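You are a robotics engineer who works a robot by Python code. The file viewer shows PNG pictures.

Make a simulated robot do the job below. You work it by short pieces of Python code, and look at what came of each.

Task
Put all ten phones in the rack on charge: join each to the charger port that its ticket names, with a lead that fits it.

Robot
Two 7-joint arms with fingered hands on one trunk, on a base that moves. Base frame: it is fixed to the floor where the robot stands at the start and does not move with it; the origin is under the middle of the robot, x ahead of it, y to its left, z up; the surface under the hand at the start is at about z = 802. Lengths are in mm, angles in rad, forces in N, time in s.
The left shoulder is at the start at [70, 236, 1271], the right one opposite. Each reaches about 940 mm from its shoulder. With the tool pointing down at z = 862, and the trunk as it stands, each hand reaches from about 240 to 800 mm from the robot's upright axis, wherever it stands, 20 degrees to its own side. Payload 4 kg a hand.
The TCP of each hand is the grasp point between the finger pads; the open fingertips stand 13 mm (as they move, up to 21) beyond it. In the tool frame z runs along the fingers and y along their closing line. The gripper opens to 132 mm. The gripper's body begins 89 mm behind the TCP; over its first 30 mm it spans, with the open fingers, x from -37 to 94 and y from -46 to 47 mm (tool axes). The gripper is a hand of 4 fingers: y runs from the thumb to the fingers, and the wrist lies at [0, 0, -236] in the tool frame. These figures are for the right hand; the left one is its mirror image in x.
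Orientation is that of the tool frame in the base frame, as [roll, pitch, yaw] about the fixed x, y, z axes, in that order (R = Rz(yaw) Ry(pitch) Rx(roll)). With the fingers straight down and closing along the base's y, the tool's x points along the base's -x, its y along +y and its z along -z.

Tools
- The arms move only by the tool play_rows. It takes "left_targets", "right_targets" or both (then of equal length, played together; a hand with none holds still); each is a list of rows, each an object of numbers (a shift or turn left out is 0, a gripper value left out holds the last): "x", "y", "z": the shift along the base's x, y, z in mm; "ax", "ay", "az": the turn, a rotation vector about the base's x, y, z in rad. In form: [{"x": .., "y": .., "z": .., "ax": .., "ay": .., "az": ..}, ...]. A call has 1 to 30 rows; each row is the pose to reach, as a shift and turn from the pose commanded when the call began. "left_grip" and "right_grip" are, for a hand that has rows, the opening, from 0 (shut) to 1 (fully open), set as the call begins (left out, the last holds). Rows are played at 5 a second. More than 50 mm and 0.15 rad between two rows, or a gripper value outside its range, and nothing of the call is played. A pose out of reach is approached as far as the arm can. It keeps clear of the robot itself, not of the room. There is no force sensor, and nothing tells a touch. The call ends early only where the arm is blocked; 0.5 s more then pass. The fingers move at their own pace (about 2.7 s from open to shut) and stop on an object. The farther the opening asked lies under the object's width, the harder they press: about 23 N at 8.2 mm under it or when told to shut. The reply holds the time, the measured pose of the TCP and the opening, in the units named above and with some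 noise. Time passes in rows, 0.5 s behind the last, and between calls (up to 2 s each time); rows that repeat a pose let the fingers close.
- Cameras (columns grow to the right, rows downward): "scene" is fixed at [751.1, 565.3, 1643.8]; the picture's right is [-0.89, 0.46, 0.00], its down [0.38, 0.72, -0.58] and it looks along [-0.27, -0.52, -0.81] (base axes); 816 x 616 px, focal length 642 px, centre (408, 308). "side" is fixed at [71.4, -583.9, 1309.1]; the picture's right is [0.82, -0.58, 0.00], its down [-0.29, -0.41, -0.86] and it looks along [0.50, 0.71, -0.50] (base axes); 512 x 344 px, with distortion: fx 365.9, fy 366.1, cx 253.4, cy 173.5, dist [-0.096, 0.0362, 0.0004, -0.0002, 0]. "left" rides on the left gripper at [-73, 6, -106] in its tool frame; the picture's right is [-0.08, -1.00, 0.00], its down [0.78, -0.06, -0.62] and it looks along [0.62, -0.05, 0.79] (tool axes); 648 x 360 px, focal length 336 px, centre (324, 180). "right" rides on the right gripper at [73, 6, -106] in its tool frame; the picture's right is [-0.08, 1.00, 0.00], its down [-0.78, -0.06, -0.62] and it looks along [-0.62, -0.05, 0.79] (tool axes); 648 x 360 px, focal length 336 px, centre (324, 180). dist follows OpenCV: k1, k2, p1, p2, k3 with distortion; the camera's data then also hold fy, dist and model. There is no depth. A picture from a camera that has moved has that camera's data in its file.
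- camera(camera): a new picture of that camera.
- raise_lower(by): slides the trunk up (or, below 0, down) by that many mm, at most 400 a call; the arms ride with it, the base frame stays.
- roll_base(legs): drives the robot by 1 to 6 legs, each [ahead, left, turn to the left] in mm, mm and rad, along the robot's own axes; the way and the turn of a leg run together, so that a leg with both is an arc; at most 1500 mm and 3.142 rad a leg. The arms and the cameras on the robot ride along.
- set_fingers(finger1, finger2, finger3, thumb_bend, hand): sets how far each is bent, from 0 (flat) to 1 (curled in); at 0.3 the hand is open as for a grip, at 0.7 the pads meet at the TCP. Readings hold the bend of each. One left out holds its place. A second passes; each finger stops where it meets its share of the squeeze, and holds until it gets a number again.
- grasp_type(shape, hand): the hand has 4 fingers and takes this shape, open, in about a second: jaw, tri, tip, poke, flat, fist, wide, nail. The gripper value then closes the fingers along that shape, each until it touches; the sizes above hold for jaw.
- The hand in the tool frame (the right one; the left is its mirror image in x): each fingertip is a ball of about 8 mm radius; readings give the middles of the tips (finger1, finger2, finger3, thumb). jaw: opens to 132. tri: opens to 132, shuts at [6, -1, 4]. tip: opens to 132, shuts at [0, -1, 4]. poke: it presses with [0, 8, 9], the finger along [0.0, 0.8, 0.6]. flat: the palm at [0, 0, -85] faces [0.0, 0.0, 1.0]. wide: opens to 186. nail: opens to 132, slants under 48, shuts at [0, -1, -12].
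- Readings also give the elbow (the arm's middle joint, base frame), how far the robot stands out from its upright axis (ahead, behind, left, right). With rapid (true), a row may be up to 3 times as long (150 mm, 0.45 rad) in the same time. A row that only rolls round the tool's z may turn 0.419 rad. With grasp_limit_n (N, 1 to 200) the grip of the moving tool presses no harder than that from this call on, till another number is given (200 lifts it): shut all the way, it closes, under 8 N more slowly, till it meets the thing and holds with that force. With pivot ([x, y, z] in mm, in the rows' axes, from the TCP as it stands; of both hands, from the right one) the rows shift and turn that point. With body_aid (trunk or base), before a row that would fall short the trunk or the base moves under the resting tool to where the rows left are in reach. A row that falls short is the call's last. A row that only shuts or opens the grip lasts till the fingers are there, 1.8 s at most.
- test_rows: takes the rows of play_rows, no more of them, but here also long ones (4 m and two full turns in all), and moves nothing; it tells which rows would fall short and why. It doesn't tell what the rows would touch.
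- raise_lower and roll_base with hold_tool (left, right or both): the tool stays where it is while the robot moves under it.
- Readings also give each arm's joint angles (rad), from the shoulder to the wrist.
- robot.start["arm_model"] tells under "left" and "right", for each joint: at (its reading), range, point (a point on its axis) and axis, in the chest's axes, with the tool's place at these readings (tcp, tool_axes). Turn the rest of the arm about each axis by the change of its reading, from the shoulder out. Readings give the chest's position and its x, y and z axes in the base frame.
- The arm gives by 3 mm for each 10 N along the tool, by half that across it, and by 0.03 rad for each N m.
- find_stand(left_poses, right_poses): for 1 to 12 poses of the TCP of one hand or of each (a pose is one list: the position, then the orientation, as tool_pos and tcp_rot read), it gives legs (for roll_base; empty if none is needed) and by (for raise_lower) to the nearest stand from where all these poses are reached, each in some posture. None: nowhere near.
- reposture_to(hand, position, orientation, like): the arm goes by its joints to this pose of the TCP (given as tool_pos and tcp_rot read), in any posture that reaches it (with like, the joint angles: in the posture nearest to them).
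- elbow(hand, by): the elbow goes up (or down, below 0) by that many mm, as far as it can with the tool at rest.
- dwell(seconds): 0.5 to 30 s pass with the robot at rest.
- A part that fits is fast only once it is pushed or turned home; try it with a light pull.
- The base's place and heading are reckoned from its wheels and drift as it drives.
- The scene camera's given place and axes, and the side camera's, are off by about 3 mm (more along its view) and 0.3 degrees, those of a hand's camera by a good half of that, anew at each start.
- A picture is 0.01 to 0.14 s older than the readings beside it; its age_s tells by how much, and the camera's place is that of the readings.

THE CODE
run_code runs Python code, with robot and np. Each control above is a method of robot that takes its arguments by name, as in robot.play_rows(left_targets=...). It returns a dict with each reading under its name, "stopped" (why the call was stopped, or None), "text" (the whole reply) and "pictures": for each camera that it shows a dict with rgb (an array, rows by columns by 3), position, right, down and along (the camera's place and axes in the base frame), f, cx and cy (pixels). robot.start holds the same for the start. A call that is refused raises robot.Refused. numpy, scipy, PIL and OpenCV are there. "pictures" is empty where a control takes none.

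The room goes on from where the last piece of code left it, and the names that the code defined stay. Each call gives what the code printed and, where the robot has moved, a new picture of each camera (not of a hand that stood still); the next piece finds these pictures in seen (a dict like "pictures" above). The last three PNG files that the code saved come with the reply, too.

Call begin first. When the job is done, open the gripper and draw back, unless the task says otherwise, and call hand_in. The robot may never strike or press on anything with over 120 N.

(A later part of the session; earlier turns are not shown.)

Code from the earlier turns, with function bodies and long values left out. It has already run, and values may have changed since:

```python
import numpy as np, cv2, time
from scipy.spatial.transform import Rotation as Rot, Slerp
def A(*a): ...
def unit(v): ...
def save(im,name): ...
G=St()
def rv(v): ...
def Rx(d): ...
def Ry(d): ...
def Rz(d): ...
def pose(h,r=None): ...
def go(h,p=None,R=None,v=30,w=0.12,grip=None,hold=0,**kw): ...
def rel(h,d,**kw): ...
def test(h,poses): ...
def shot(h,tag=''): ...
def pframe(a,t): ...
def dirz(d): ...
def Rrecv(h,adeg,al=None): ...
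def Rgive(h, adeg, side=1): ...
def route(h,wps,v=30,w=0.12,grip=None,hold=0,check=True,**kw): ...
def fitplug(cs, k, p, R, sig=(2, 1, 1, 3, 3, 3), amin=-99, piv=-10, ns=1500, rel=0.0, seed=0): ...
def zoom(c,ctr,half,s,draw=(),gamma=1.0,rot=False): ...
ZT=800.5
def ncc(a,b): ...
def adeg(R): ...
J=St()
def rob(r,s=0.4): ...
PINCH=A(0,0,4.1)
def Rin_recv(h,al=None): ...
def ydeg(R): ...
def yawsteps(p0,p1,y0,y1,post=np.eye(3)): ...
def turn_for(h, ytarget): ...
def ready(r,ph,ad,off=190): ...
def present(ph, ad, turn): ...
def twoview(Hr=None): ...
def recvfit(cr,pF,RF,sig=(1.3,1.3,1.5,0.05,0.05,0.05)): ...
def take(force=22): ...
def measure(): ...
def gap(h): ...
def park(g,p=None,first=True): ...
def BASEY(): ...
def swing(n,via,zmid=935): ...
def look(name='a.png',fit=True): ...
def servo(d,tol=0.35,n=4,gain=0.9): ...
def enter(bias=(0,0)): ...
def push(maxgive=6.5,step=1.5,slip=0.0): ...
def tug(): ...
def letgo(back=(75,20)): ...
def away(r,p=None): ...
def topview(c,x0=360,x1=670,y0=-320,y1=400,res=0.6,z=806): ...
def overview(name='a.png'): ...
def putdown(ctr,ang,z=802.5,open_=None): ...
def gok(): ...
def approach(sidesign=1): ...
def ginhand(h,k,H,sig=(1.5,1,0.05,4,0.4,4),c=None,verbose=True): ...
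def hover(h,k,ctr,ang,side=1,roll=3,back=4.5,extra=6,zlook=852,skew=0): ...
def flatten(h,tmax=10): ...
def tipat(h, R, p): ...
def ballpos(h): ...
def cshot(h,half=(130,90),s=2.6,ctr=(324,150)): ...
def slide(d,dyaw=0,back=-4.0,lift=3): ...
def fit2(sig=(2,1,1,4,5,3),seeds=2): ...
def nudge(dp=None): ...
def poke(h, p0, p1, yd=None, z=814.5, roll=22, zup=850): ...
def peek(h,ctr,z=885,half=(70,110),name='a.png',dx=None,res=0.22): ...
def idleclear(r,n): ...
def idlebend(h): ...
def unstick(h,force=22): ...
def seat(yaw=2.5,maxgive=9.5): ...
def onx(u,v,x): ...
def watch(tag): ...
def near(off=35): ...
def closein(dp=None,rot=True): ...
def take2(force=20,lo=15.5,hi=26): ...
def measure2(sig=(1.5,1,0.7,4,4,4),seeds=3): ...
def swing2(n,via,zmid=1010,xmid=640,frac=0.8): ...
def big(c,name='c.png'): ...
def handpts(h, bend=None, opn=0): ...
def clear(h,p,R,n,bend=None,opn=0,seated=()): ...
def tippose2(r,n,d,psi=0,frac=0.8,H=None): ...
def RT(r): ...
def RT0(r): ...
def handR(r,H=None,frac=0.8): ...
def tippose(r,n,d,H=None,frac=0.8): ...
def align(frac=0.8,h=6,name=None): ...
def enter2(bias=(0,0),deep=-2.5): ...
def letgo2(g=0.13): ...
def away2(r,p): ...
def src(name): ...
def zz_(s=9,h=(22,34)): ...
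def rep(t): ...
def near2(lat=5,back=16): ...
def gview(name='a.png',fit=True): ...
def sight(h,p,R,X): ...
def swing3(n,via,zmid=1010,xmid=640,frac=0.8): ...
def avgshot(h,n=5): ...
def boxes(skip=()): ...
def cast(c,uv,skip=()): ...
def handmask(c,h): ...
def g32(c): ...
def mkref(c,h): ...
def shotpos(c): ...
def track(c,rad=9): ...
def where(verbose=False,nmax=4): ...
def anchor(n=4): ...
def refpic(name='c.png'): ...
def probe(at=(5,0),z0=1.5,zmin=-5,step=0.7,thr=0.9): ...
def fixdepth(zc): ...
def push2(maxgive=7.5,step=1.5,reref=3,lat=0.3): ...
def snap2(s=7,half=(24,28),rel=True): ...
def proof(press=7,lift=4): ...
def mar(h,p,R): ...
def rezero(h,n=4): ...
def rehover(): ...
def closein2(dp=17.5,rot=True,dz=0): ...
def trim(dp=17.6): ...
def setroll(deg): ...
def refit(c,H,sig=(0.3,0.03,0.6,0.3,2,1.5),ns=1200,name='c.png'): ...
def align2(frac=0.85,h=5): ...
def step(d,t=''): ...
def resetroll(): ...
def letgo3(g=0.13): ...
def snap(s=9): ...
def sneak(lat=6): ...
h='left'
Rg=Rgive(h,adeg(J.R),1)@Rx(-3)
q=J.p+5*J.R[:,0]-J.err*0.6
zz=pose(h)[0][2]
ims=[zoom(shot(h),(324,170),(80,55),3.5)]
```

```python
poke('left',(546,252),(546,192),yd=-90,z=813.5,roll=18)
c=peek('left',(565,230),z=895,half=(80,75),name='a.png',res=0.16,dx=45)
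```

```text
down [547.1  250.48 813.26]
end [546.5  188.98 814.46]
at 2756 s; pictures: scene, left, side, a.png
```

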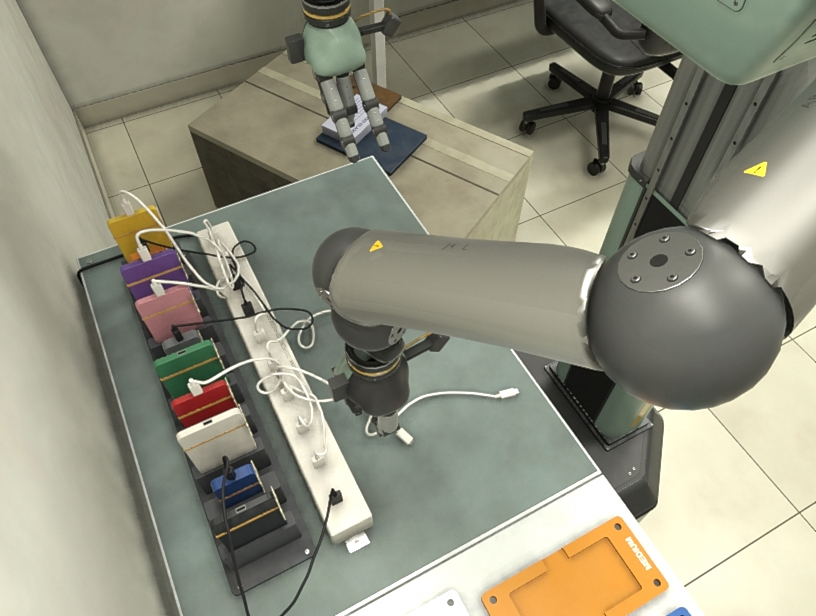

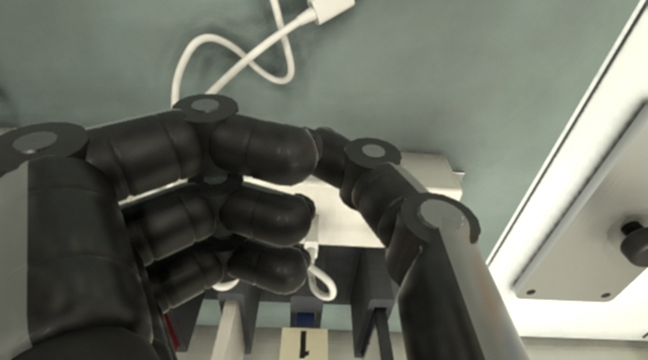

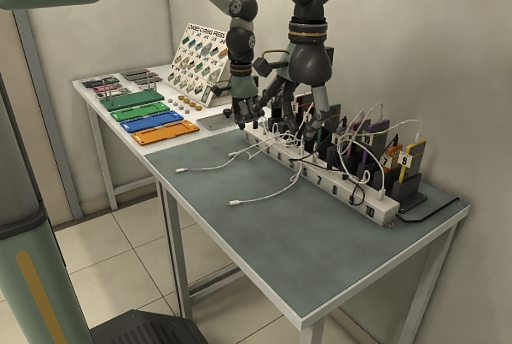

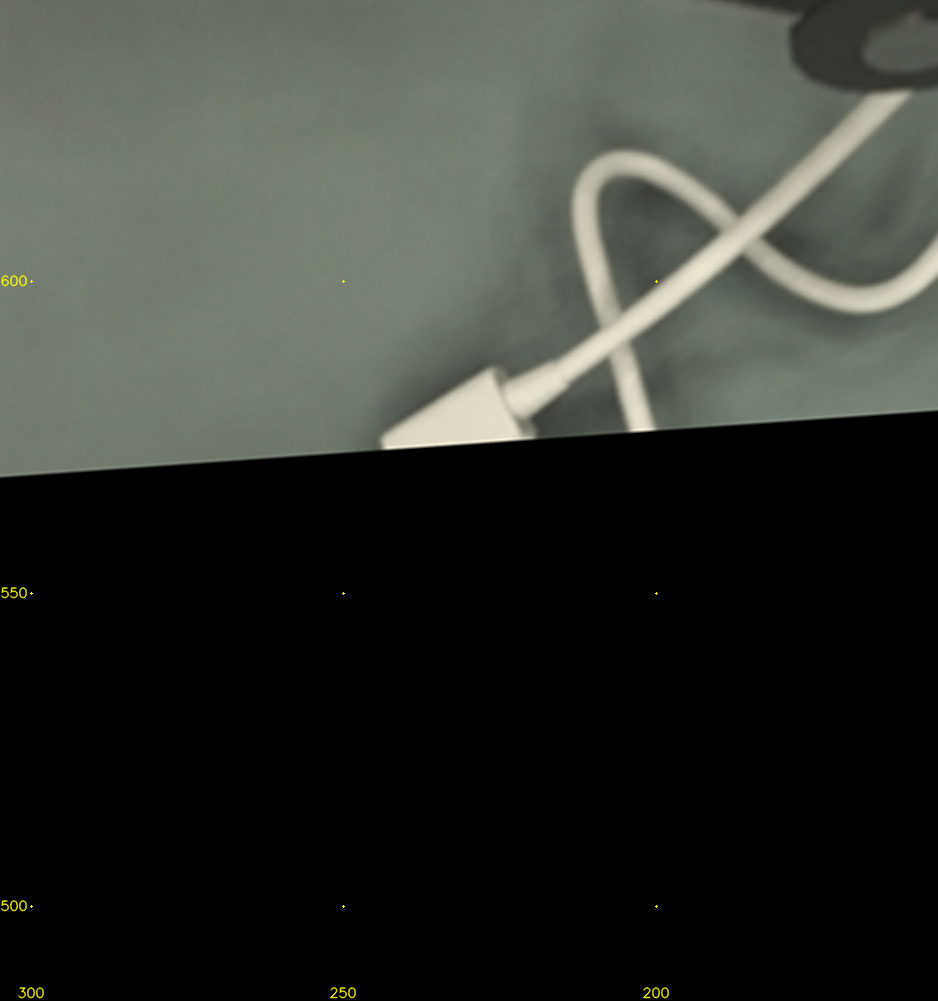

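```python
import time
import inspect
print(G.cmd['left'][0],G.cmd['right'][0],ydeg(G.cmd['left'][1]),ydeg(G.cmd['right'][1]))
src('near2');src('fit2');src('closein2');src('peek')
rel('left',[-60,0,80],v=20,hold=2)
c=shot('left'); save(cv2.resize(c['rgb'],None,fx=2,fy=2,interpolation=cv2.INTER_CUBIC),'b.png')
overview('a.png')
```

```text
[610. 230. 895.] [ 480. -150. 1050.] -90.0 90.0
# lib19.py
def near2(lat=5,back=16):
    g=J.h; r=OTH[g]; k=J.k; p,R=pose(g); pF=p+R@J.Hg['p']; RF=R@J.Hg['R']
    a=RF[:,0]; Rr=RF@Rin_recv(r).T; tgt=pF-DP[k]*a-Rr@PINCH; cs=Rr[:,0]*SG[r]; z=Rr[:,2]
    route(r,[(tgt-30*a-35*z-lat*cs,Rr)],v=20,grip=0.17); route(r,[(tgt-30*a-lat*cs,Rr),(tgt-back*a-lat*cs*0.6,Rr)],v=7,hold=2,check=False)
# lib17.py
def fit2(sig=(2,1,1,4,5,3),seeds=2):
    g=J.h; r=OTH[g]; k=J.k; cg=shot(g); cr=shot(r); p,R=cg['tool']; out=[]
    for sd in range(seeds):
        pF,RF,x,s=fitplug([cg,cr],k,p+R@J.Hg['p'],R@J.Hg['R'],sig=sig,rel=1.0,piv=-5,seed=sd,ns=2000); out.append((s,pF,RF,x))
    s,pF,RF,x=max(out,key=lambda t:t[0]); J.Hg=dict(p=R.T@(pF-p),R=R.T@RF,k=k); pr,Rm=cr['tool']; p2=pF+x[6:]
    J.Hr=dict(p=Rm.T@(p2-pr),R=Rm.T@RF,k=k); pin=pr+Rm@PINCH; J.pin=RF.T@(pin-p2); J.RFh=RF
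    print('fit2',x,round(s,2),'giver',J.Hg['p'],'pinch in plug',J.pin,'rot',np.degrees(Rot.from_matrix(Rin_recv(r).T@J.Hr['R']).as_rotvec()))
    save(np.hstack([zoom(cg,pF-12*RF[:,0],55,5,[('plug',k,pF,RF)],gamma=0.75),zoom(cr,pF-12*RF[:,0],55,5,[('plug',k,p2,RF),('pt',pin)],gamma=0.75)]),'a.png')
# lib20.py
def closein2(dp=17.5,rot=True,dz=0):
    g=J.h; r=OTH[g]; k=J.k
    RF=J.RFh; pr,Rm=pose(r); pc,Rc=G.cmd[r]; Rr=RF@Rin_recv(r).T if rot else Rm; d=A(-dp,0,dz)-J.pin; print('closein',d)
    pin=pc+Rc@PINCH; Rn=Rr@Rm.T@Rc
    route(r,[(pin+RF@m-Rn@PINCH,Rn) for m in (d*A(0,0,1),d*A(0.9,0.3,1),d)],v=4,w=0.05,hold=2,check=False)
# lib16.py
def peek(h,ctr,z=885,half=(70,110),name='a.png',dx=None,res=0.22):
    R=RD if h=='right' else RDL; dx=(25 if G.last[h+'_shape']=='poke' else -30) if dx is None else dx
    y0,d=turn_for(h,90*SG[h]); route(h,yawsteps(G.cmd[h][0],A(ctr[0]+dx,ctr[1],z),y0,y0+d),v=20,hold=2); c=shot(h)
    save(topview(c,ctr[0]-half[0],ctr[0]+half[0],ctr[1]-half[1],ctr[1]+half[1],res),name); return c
at 2758 s; pictures: scene, left, side, b.png, a.png
```

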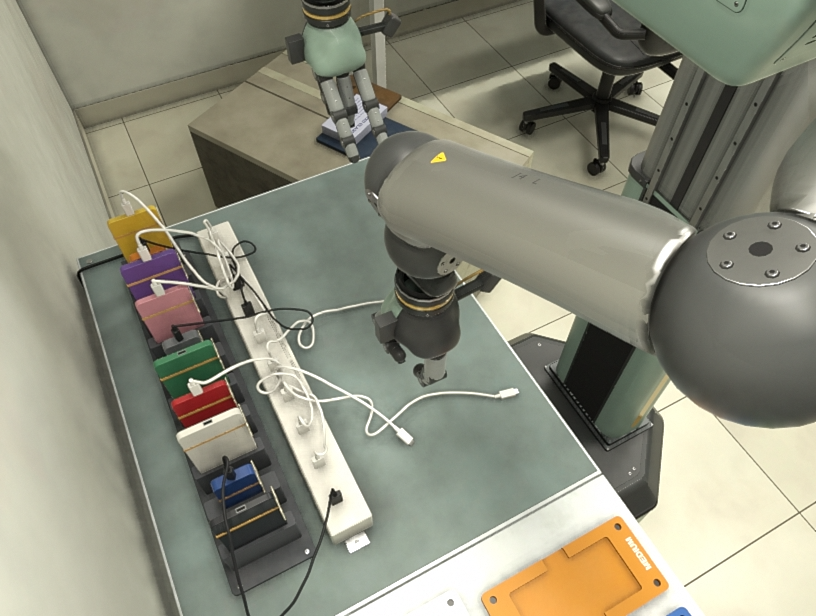

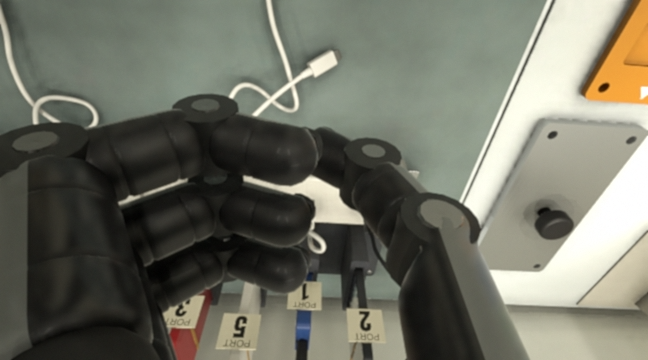

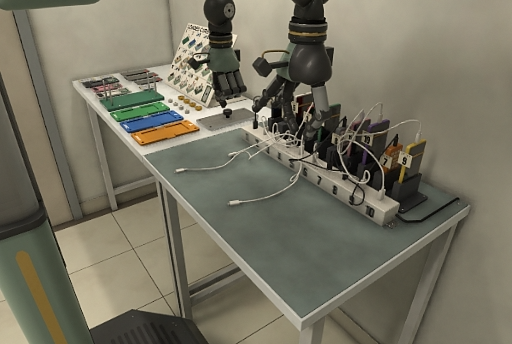

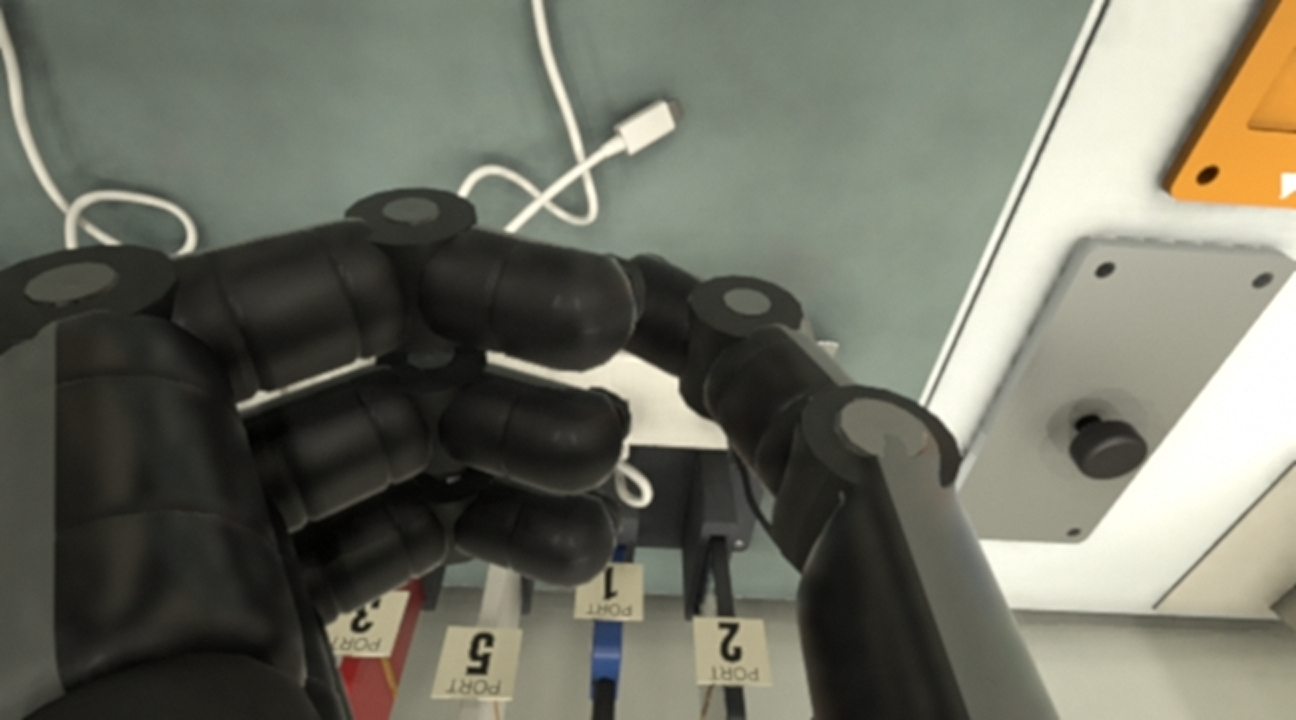

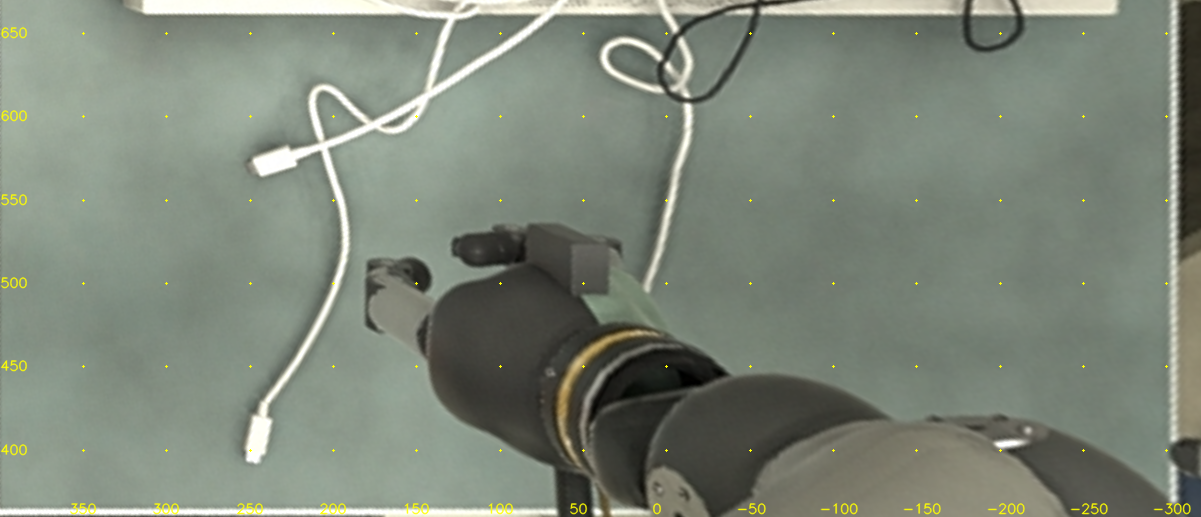

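```python
try:
    hover('left','c',(573,234),108,side=1,roll=3,back=5.2,extra=6)
except RuntimeError as e: print(e)
c=shot('left'); save(cv2.resize(c['rgb'],None,fx=2,fy=2,interpolation=cv2.INTER_CUBIC),'b.png')
```

```text
look [570.78 239.6  804.01] 113.2229848105954 4.56
hover [570.44 239.89 804.  ] 113.30415576958221 4.41 [ 0.4   0.19  0.    1.14 -0.01  0.08]
at 2765 s; pictures: scene, left, side, a.png, b.png
```

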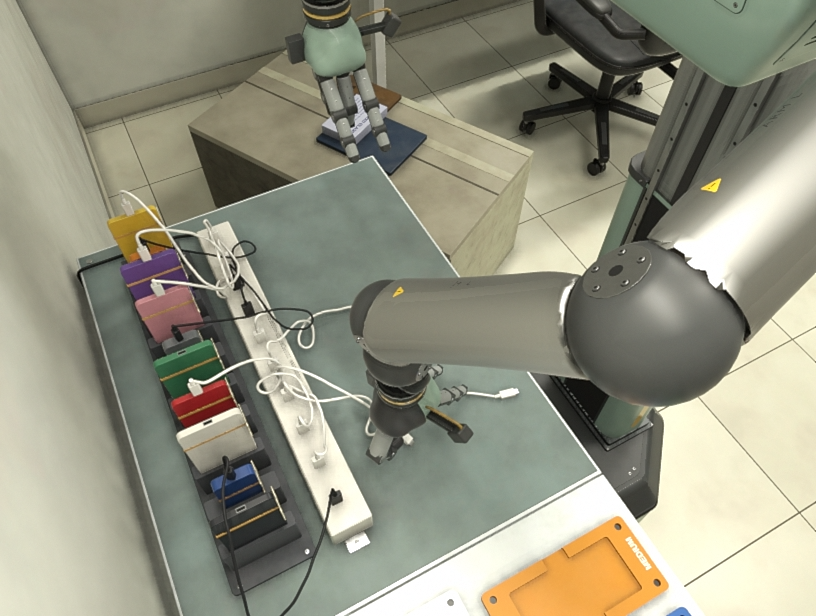

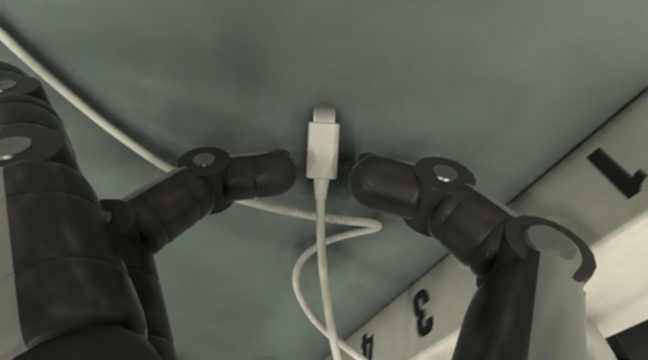

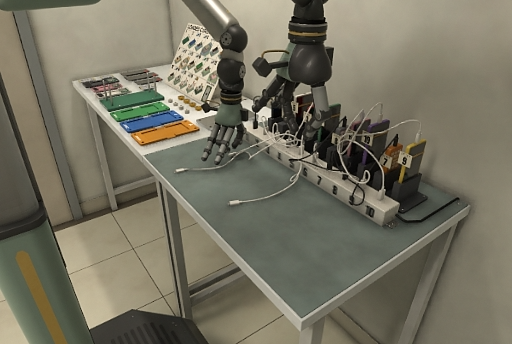

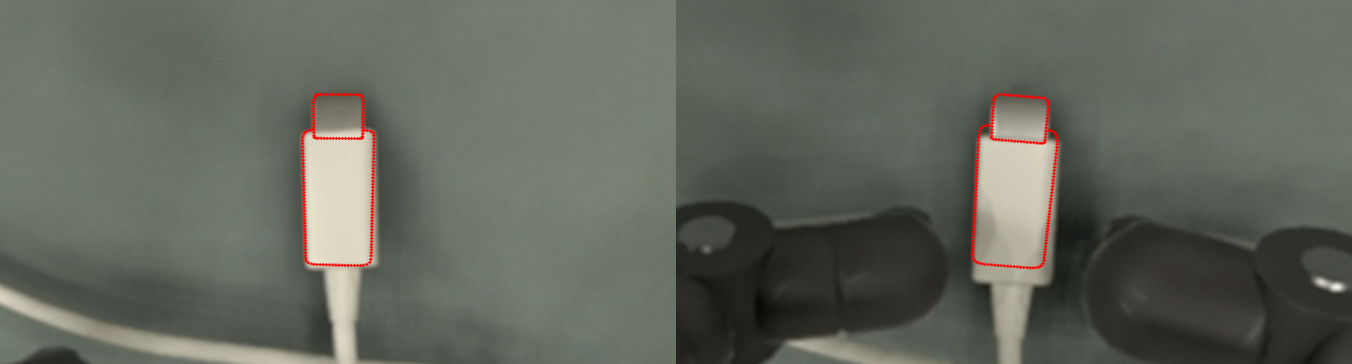

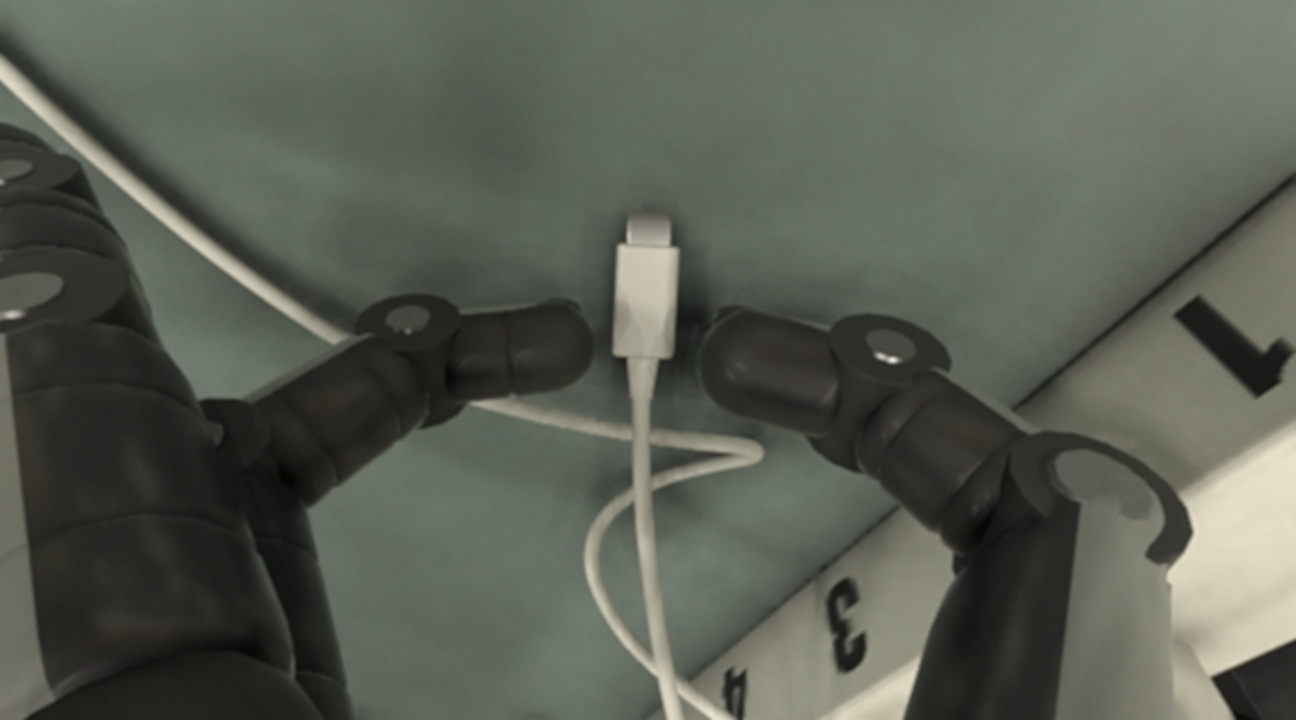

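```python
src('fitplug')
c=shot('left'); res=[]
for th in [0,8,14,20,26,32,38]:
    t=np.radians(th); R=pframe([J.R[0,0],J.R[1,0],0],[0,0,1])@Ry(th)
    p=A(J.p[0],J.p[1],ZT+max(6.6*np.sin(t)+1.2*np.cos(t),3.5*np.cos(t)))
    p2,R2,x,s=fitplug([c],'c',p,R,sig=(1.5,1.2,0.05,3,0.05,3),ns=900)
    print(th,p2,adeg(R2),x[:6],round(s,2)); res.append((s,th,p2,R2))
s,th,p2,R2=max(res,key=lambda t:t[0])
save(zoom(c,p2-8*R2[:,0],(60,60),6,[('plug','c',p2,R2)]),'a.png')
```

```text
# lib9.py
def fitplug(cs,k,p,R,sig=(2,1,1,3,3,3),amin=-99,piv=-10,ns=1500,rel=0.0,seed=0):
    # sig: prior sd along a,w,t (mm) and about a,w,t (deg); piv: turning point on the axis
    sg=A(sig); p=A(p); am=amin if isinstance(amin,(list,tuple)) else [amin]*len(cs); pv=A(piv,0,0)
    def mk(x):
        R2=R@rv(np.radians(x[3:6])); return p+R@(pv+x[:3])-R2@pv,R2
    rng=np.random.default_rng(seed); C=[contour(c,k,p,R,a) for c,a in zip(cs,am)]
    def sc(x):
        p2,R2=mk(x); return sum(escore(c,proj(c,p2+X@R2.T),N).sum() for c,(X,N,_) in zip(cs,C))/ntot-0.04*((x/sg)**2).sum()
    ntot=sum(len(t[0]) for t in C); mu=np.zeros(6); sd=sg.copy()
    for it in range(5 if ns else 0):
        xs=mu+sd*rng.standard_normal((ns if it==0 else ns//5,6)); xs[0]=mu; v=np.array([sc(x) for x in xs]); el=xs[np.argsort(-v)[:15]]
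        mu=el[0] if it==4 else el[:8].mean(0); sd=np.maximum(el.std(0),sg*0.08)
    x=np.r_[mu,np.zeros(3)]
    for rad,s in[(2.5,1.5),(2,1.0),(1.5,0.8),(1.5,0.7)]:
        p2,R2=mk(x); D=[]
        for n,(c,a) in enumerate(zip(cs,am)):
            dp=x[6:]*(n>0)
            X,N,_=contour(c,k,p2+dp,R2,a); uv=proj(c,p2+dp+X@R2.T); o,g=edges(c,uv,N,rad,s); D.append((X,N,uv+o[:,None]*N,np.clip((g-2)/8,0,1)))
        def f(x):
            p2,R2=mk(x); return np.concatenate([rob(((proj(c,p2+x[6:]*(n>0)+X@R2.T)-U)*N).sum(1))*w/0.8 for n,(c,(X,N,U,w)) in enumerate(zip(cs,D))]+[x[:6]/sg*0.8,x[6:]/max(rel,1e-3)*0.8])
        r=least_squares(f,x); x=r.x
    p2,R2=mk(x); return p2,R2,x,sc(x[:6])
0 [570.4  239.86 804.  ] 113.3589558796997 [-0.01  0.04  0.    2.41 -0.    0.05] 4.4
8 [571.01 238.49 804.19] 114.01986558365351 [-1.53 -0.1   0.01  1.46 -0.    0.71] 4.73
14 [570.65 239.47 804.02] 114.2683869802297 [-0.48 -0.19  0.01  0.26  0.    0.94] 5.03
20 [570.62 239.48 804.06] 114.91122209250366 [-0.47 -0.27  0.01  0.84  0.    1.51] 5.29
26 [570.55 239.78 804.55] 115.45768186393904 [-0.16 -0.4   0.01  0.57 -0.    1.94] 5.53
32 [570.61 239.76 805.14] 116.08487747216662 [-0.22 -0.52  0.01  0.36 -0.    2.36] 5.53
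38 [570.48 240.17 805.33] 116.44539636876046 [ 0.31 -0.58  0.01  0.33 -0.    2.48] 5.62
at 2765 s; pictures: a.png
```

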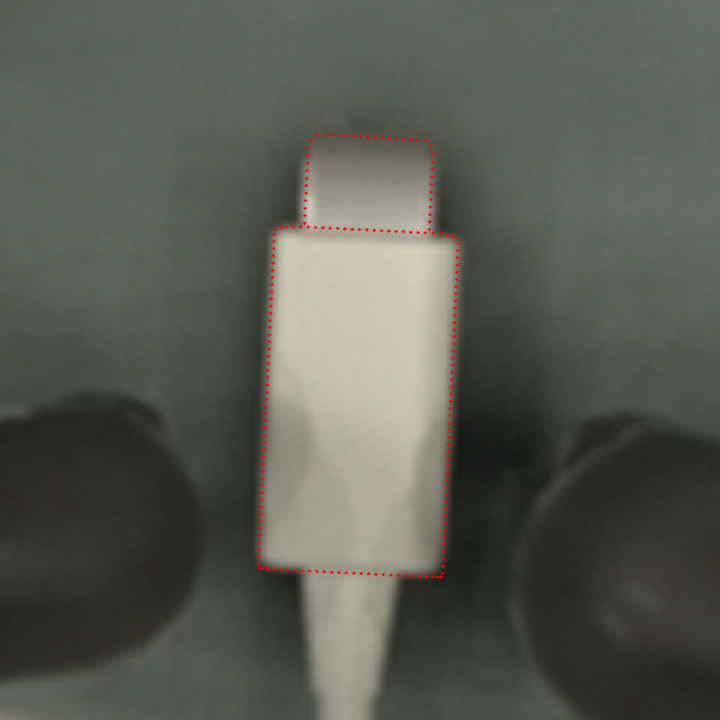

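```python
c1=shot('left'); s,th,pJ,RJ=res[5]
def tiltR(ang,pitch,roll=4,h='left'):
    w=dirz(ang+90); return rv(w*np.radians(pitch))@Rgive(h,ang,1)@Rx(-roll)
Rg=tiltR(adeg(RJ),27); print(Rg, RJ)
q=pJ-5.2*RJ[:,0]-1.5*RJ[:,2]-J.err*0.6
print(q,mar('left',q,Rg))
print(test('left',[(G.cmd['left'][0]+A(0,0,12),G.cmd['left'][1]),(q-Rg[:,2]*26,Rg),(q,Rg)]))
```

```text
[[ 0.39 -0.91  0.14]
 [-0.8  -0.41 -0.44]
 [ 0.45  0.06 -0.89]] [[-0.37 -0.91 -0.2 ]
 [ 0.76 -0.42  0.49]
 [-0.53  0.03  0.85]]
[572.45 235.31 806.21] (0.39, [1.12, 0.59, -2.17, 1.51, -0.24, -0.12, -0.34])
every row is in reach
left fingertips at the last pose, as now bent (base frame): [[474.0, 218.0, 809.0], [557.0, 234.0, 818.0], [489.0, 181.0, 832.0], [589.0, 249.0, 817.0]]
at 2765 s; pictures: scene, side
```

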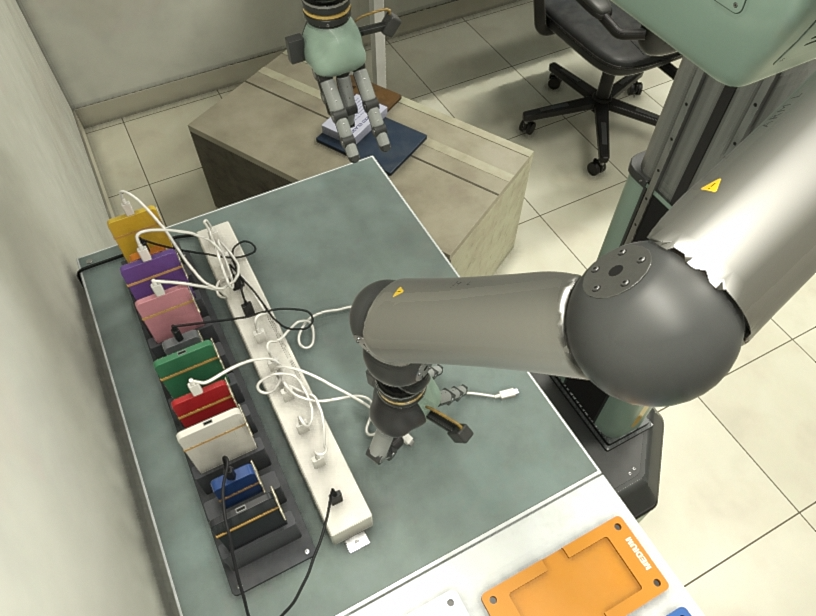

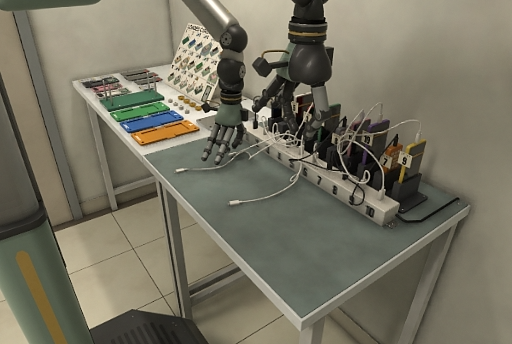

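```python
Rg=tiltR(adeg(RJ),24,6)
route('left',[(G.cmd['left'][0]+A(0,0,12),G.cmd['left'][1]),(q-Rg[:,2]*24,Rg)],v=8,w=0.06,hold=3)
c2=shot('left')
out=[]
for sd in range(3):
    out.append(fitplug([c2,c1],'c',pJ,RJ,sig=(1.5,1.2,1.0,3,6,3),rel=0.4,piv=0,seed=sd,ns=1500))
    p2,R2,x,s=out[-1]; print(p2,adeg(R2),'pitch',np.degrees(np.arcsin(-R2[2,0])),x,round(s,2))
p2,R2,x,s=max(out,key=lambda t:t[3])
save(np.hstack([zoom(cc,p2-8*R2[:,0],(60,60),5,[('plug','c',p2+x[6:]*i,R2)]) for i,cc in enumerate((c2,c1))]),'a.png')
```

```text
[569.45 241.5  806.25] 115.38352242005472 pitch 20.98471351205235 [  1.17   0.34   2.03   0.95 -10.99  -0.22   0.66  -0.49   0.64] 4.49
[569.45 241.5  806.25] 115.39464088530434 pitch 20.987465599921528 [  1.17   0.34   2.03   0.94 -10.99  -0.21   0.66  -0.49   0.64] 4.49
[569.45 241.51 806.26] 115.3902665026728 pitch 20.977297497688106 [  1.18   0.34   2.05   0.95 -11.    -0.21   0.66  -0.49   0.64] 4.49
at 2768 s; pictures: scene, left, side, a.png
```

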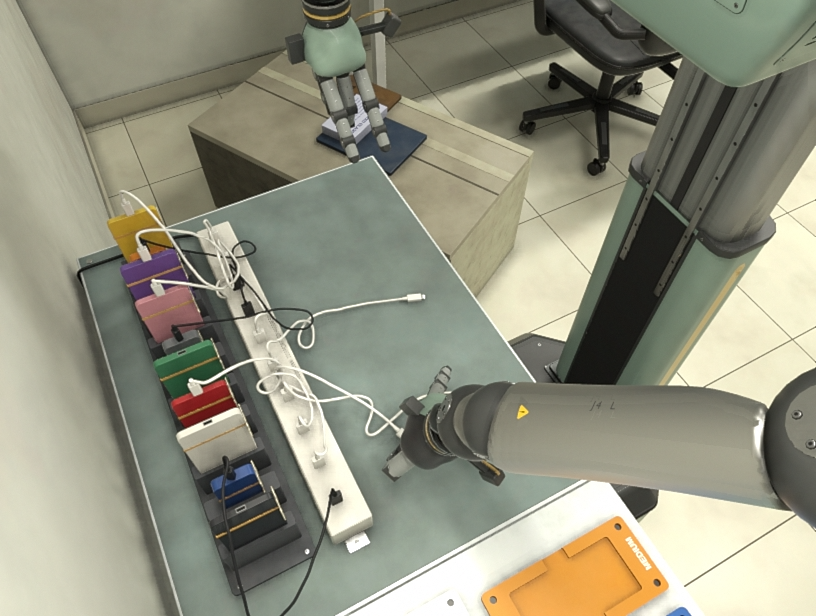

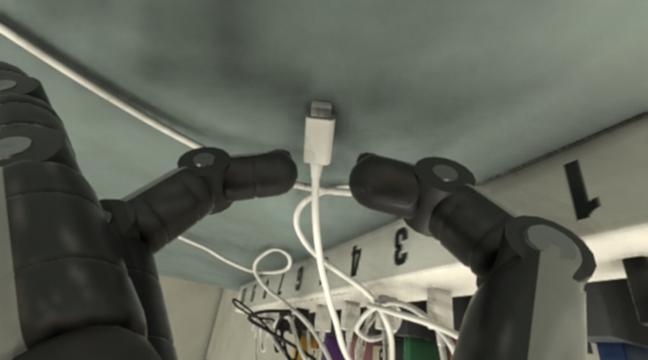

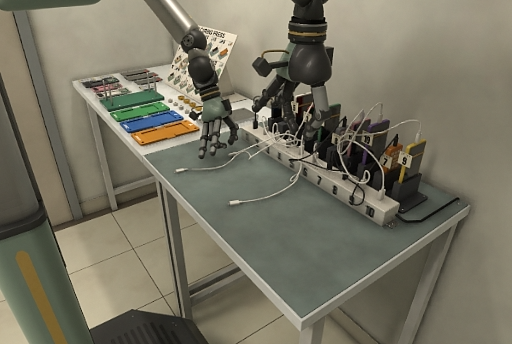

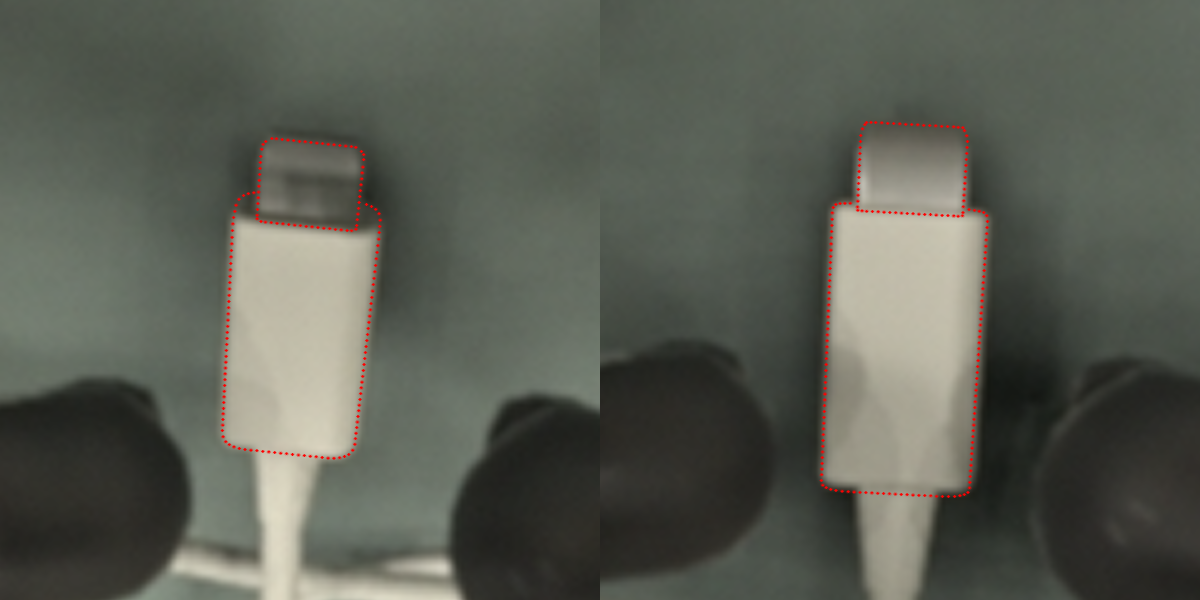

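```python
pJ=A(570.2,240.0,805.1); RJ=R2
Rg=tiltR(adeg(RJ),21,4); err=c2['tool'][0]-G.cmd['left'][0]; print(err)
q=pJ-5.4*RJ[:,0]-2.5*RJ[:,2]-err*0.6
route('left',[(q-Rg[:,2]*12,Rg)],v=4,w=0.04,hold=2)
ca=shot('left')
route('left',[(q,Rg)],v=3,hold=2,check=False)
cb=shot('left'); print(q,cb['tool'][0],G.last['left_width'],G.last['left_fingertips'])
save(np.hstack([zoom(cc,(324,170),(70,60),4.5,[('plug','c',pJ,RJ)]) for cc in (ca,cb)]),'a.png')
```

```text
[0.47 1.07 0.29]
[572.37 233.95 804.53] [573.3 234.6 805.9] 17.1 [[-23.4, 98.0, -7.9], [-0.4, 16.0, -10.6], [22.6, 101.4, -10.2], [0.1, -19.0, -11.5]]
at 2770 s; pictures: scene, left, side, a.png
```

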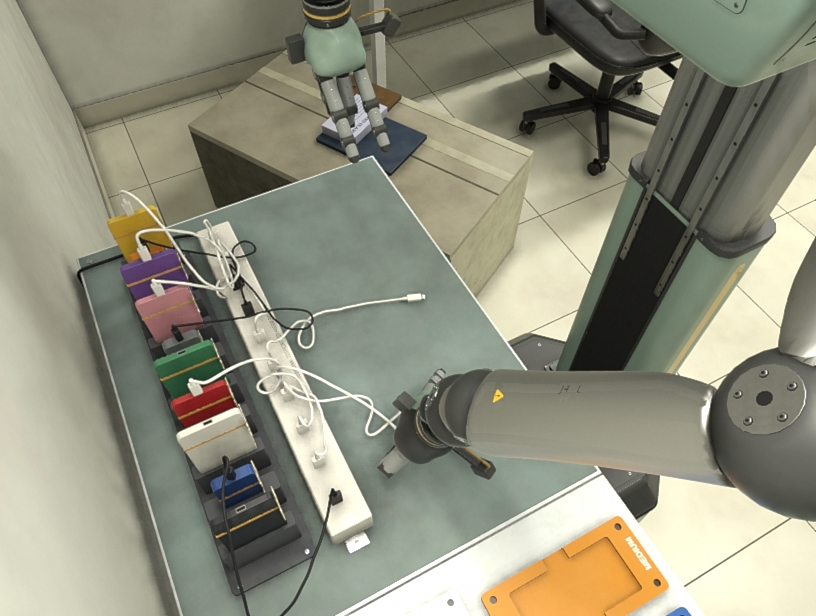

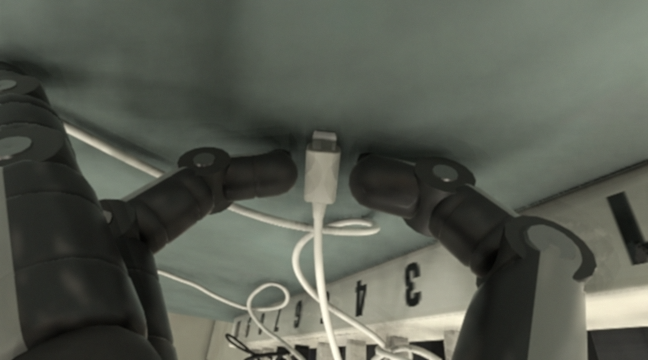

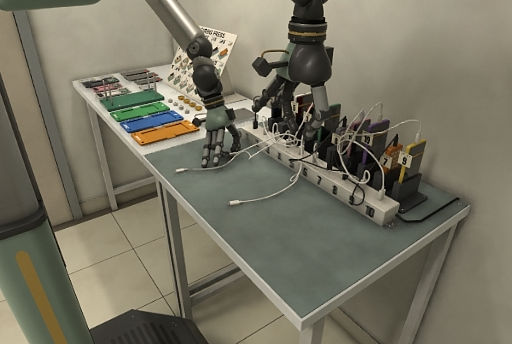

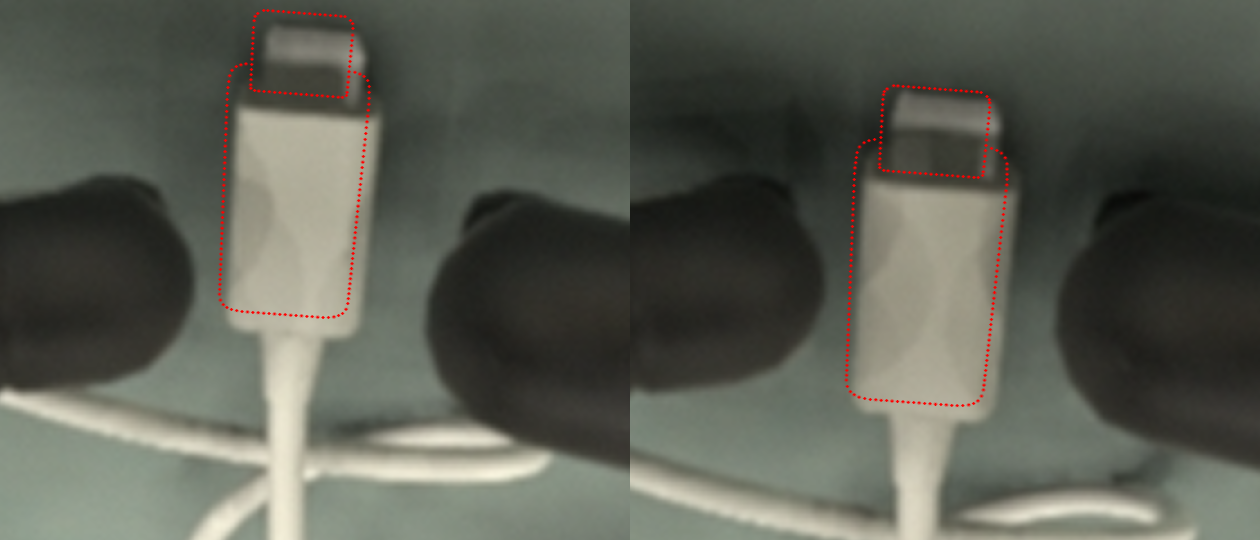

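```python
cb=shot('left')
p2,R2,x,s=fitplug([cb,c1],'c',pJ,RJ,sig=(1.5,1.2,1.0,3,4,3),rel=0.4,piv=0,ns=1500)
p,R=cb['tool']; print(p2,x,s,'in tool',R.T@(p2-p),'pitch',np.degrees(np.arcsin(-R2[2,0])),p,G.last['left_bend'],G.last['left_fingertips'])
pS=p+R@A(-5.2,-1,-1.5); RS=R@Rx(3)@pframe([-1,0,0],[0,0,-1])
save(np.hstack([zoom(cb,(324,170),(70,60),4.5,[('plug','c',p2,R2)]),zoom(cb,(324,170),(70,60),4.5,[('plug','c',pS,RS,(0,255,0))])]),'a.png')
```

```text
[570.36 241.88 807.27] [ 0.75 -0.84  2.65 -1.17  0.1   0.13 -0.37 -0.46  0.45] 4.190645666516439 in tool [-6.81 -0.13 -4.15] pitch 21.086132737530445 [573.3 234.6 805.9] [0.05, 0.71, 0.02, 0.54] [[-23.4, 98.0, -7.9], [-0.4, 16.0, -10.6], [22.6, 101.4, -10.2], [0.1, -19.0, -11.5]]
at 2770 s; pictures: a.png
```

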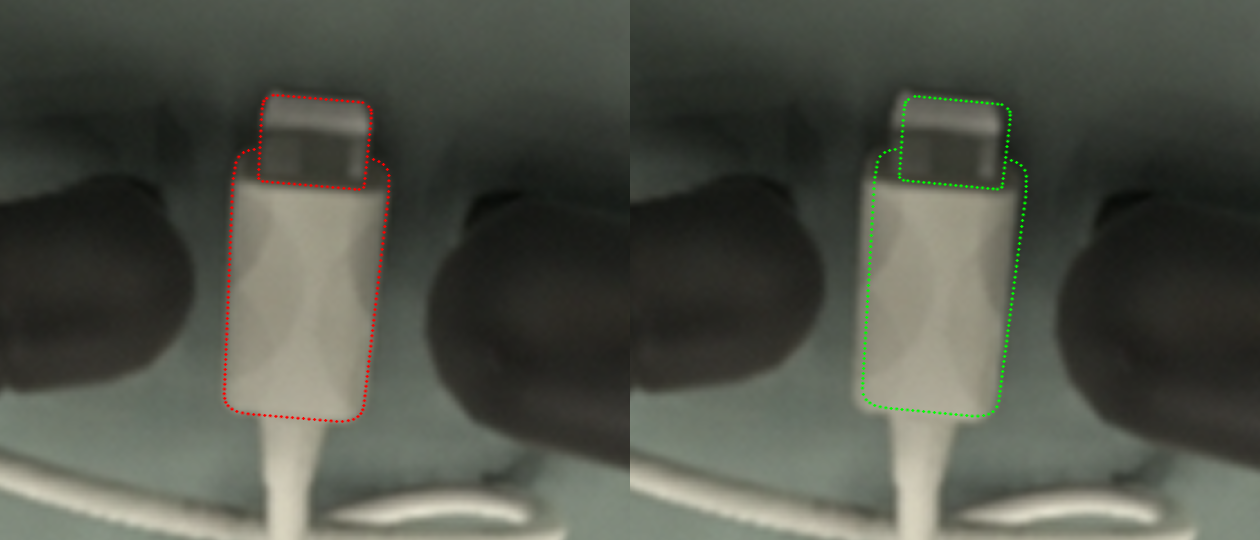

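```python
h='left'; u=unit(p2-cb['position']); rel(h,u*1.8,v=1,hold=2); print(pose(h)[0])
go(h,grip=10/132,hold=2,grasp_limit_n=12)
go(h,grip=0.008,hold=3,grasp_limit_n=6); print('closed',G.last[h+'_width'],'z',pose(h)[0][2],G.last['left_fingertips'])
ims=[zoom(shot(h),(324,170),(70,60),4.5)]
rel(h,[0,0,22],v=5,hold=2)
J.roll=4; Rin=Rx(J.roll)@pframe([-1,0,0],[0,0,-1])
c,pF,RF,J.Hg=ginhand(h,'c',dict(p=A(-5.5,-1,-1.5),R=Rin))
ims.append(zoom(c,(324,170),(70,60),4.5,[('plug','c',pF,RF)])); save(np.hstack(ims),'a.png'); print(G.last['left_fingertips'],G.last['left_bend'])
```

```text
[572.2 233.6 804.4]
closed 6.5 z 804.6 [[-23.8, 93.0, -5.2], [-0.5, 10.4, -10.8], [22.8, 87.1, -0.2], [-0.7, -12.8, -13.3]]
in giver [-5.45 -0.84 -1.5 ] rot [-0.11 -0.12  1.5 ] 3.75 w 6.3
[[-22.8, 78.5, 4.3], [-0.5, 10.4, -10.8], [22.8, 85.8, -0.2], [-0.7, -12.8, -13.3]] [0.26, 0.73, 0.18, 0.89]
at 2776 s; pictures: scene, left, side, a.png
```

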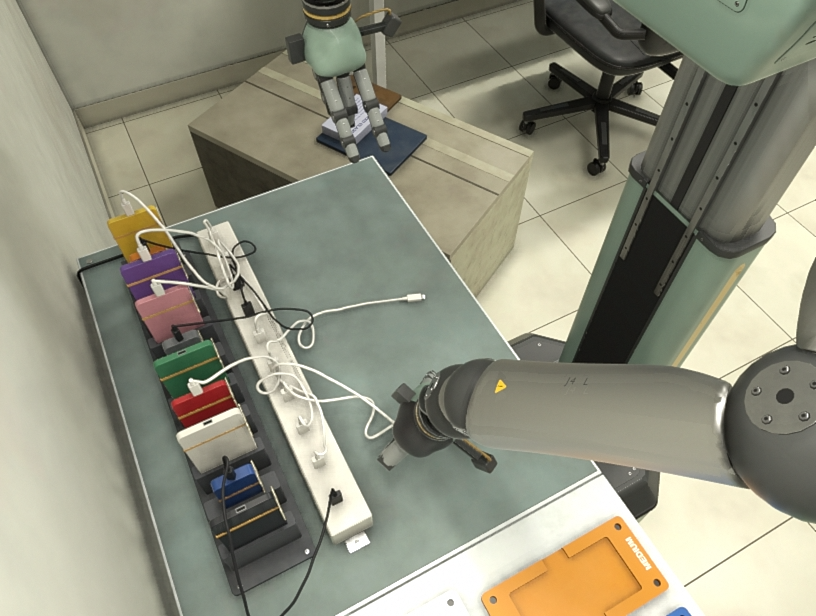

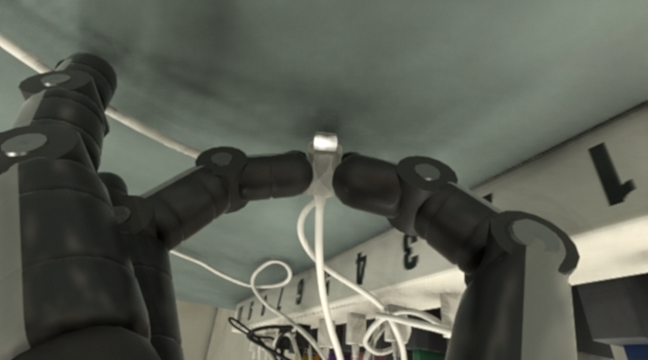

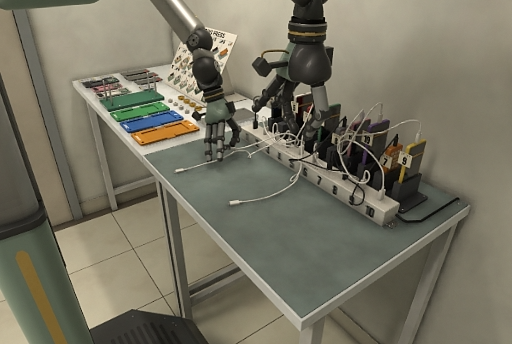

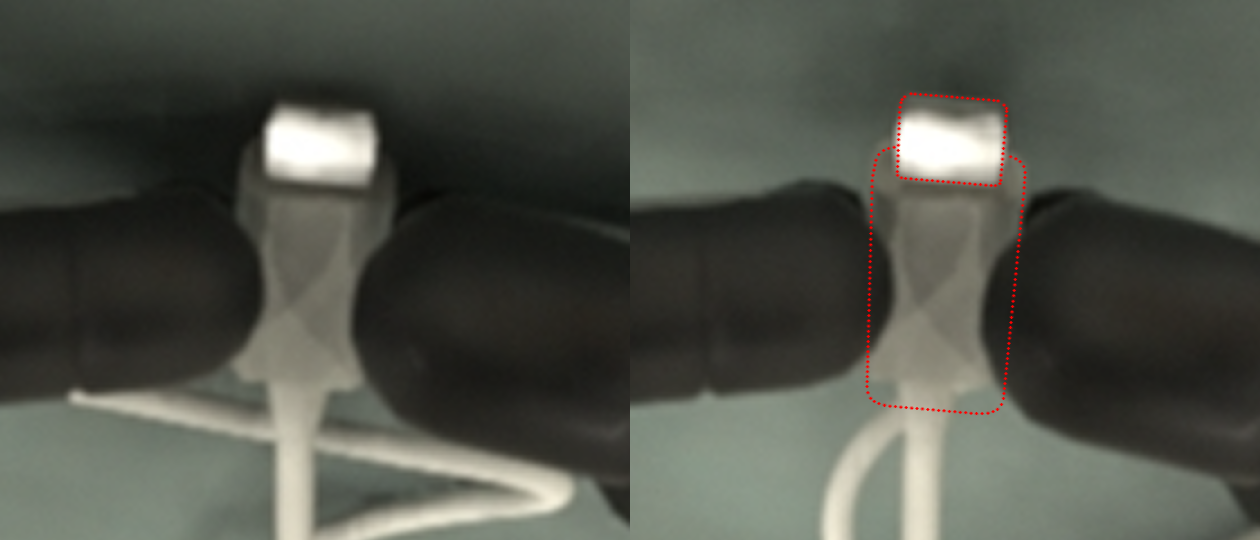

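```python
c,pF,RF,Hg=ginhand('left','c',dict(p=J.Hg['p'],R=J.Hg['R']@Ry(-10)),sig=(1.5,1,0.3,3,6,3))
print(np.degrees(Rot.from_matrix(Rin.T@Hg['R']).as_rotvec()))
save(zoom(c,(324,170),(70,60),6,[('plug','c',pF,RF)],gamma=0.75),'a.png')
J.psi=0
Hst=dict(p=PINCH+17.5*Rin_recv('right')[:,0],R=Rin_recv('right'),k='c')
for by in [137,180,210,240]:
    o=[]
    for d in [(-6,0,60),(0,0,0)]:
        p,R=tippose('right','black',d,Hst); o.append(mar('right',p-A(0,by-137,0),R))
    print(by,o)
for by in [137,230]:
  for ph in [(470,200,940),(500,200,940),(520,220,940)]:
    Rr=Rrecv('right',55); Rg=pframe(dirz(55),[0,0,1])@Hg['R'].T
    print(by,ph,mar('right',A(ph)-A(0,by-137,0),Rr)[0],mar('right',A(ph)-Rr[:,2]*190-A(0,by-137,-20),Rr)[0],mar('left',A(ph)-A(0,by-137,0),Rg)[0])
```

```text
in giver [-5.71 -0.73 -1.39] rot [-0.12  2.89 -1.75] 3.97 w 6.3
[ 0.02 -7.24 -0.25]
137 [(0.08, [0.78, -0.32, -0.74, 0.96, -0.05, -1.43, -0.72]), (0.05, [1.12, -0.35, -1.18, 0.48, -0.84, -0.87, 0.3])]
180 [(0.16, [1.56, -0.24, -2.02, 0.91, -1.05, -0.16, 1.21]), (0.1, [1.42, -0.3, -2.07, 0.72, -0.96, -0.16, 1.12])]
210 [(0.26, [1.57, -0.14, -2.0, 1.03, -1.05, -0.2, 1.22]), (0.21, [1.44, -0.19, -2.05, 0.87, -0.96, -0.21, 1.14])]
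240 [(0.35, [1.58, -0.05, -1.99, 1.14, -1.04, -0.23, 1.22]), (0.31, [1.46, -0.1, -2.04, 0.99, -0.95, -0.25, 1.14])]
137 (470, 200, 940) 0.22 0.18 0.32
137 (500, 200, 940) 0.17 0.21 0.32
137 (520, 220, 940) 0.21 0.19 0.3
230 (470, 200, 940) 0.09 0.34 0.42
230 (500, 200, 940) 0.1 0.38 0.41
230 (520, 220, 940) 0.18 0.35 0.39
at 2776 s; pictures: a.png
```

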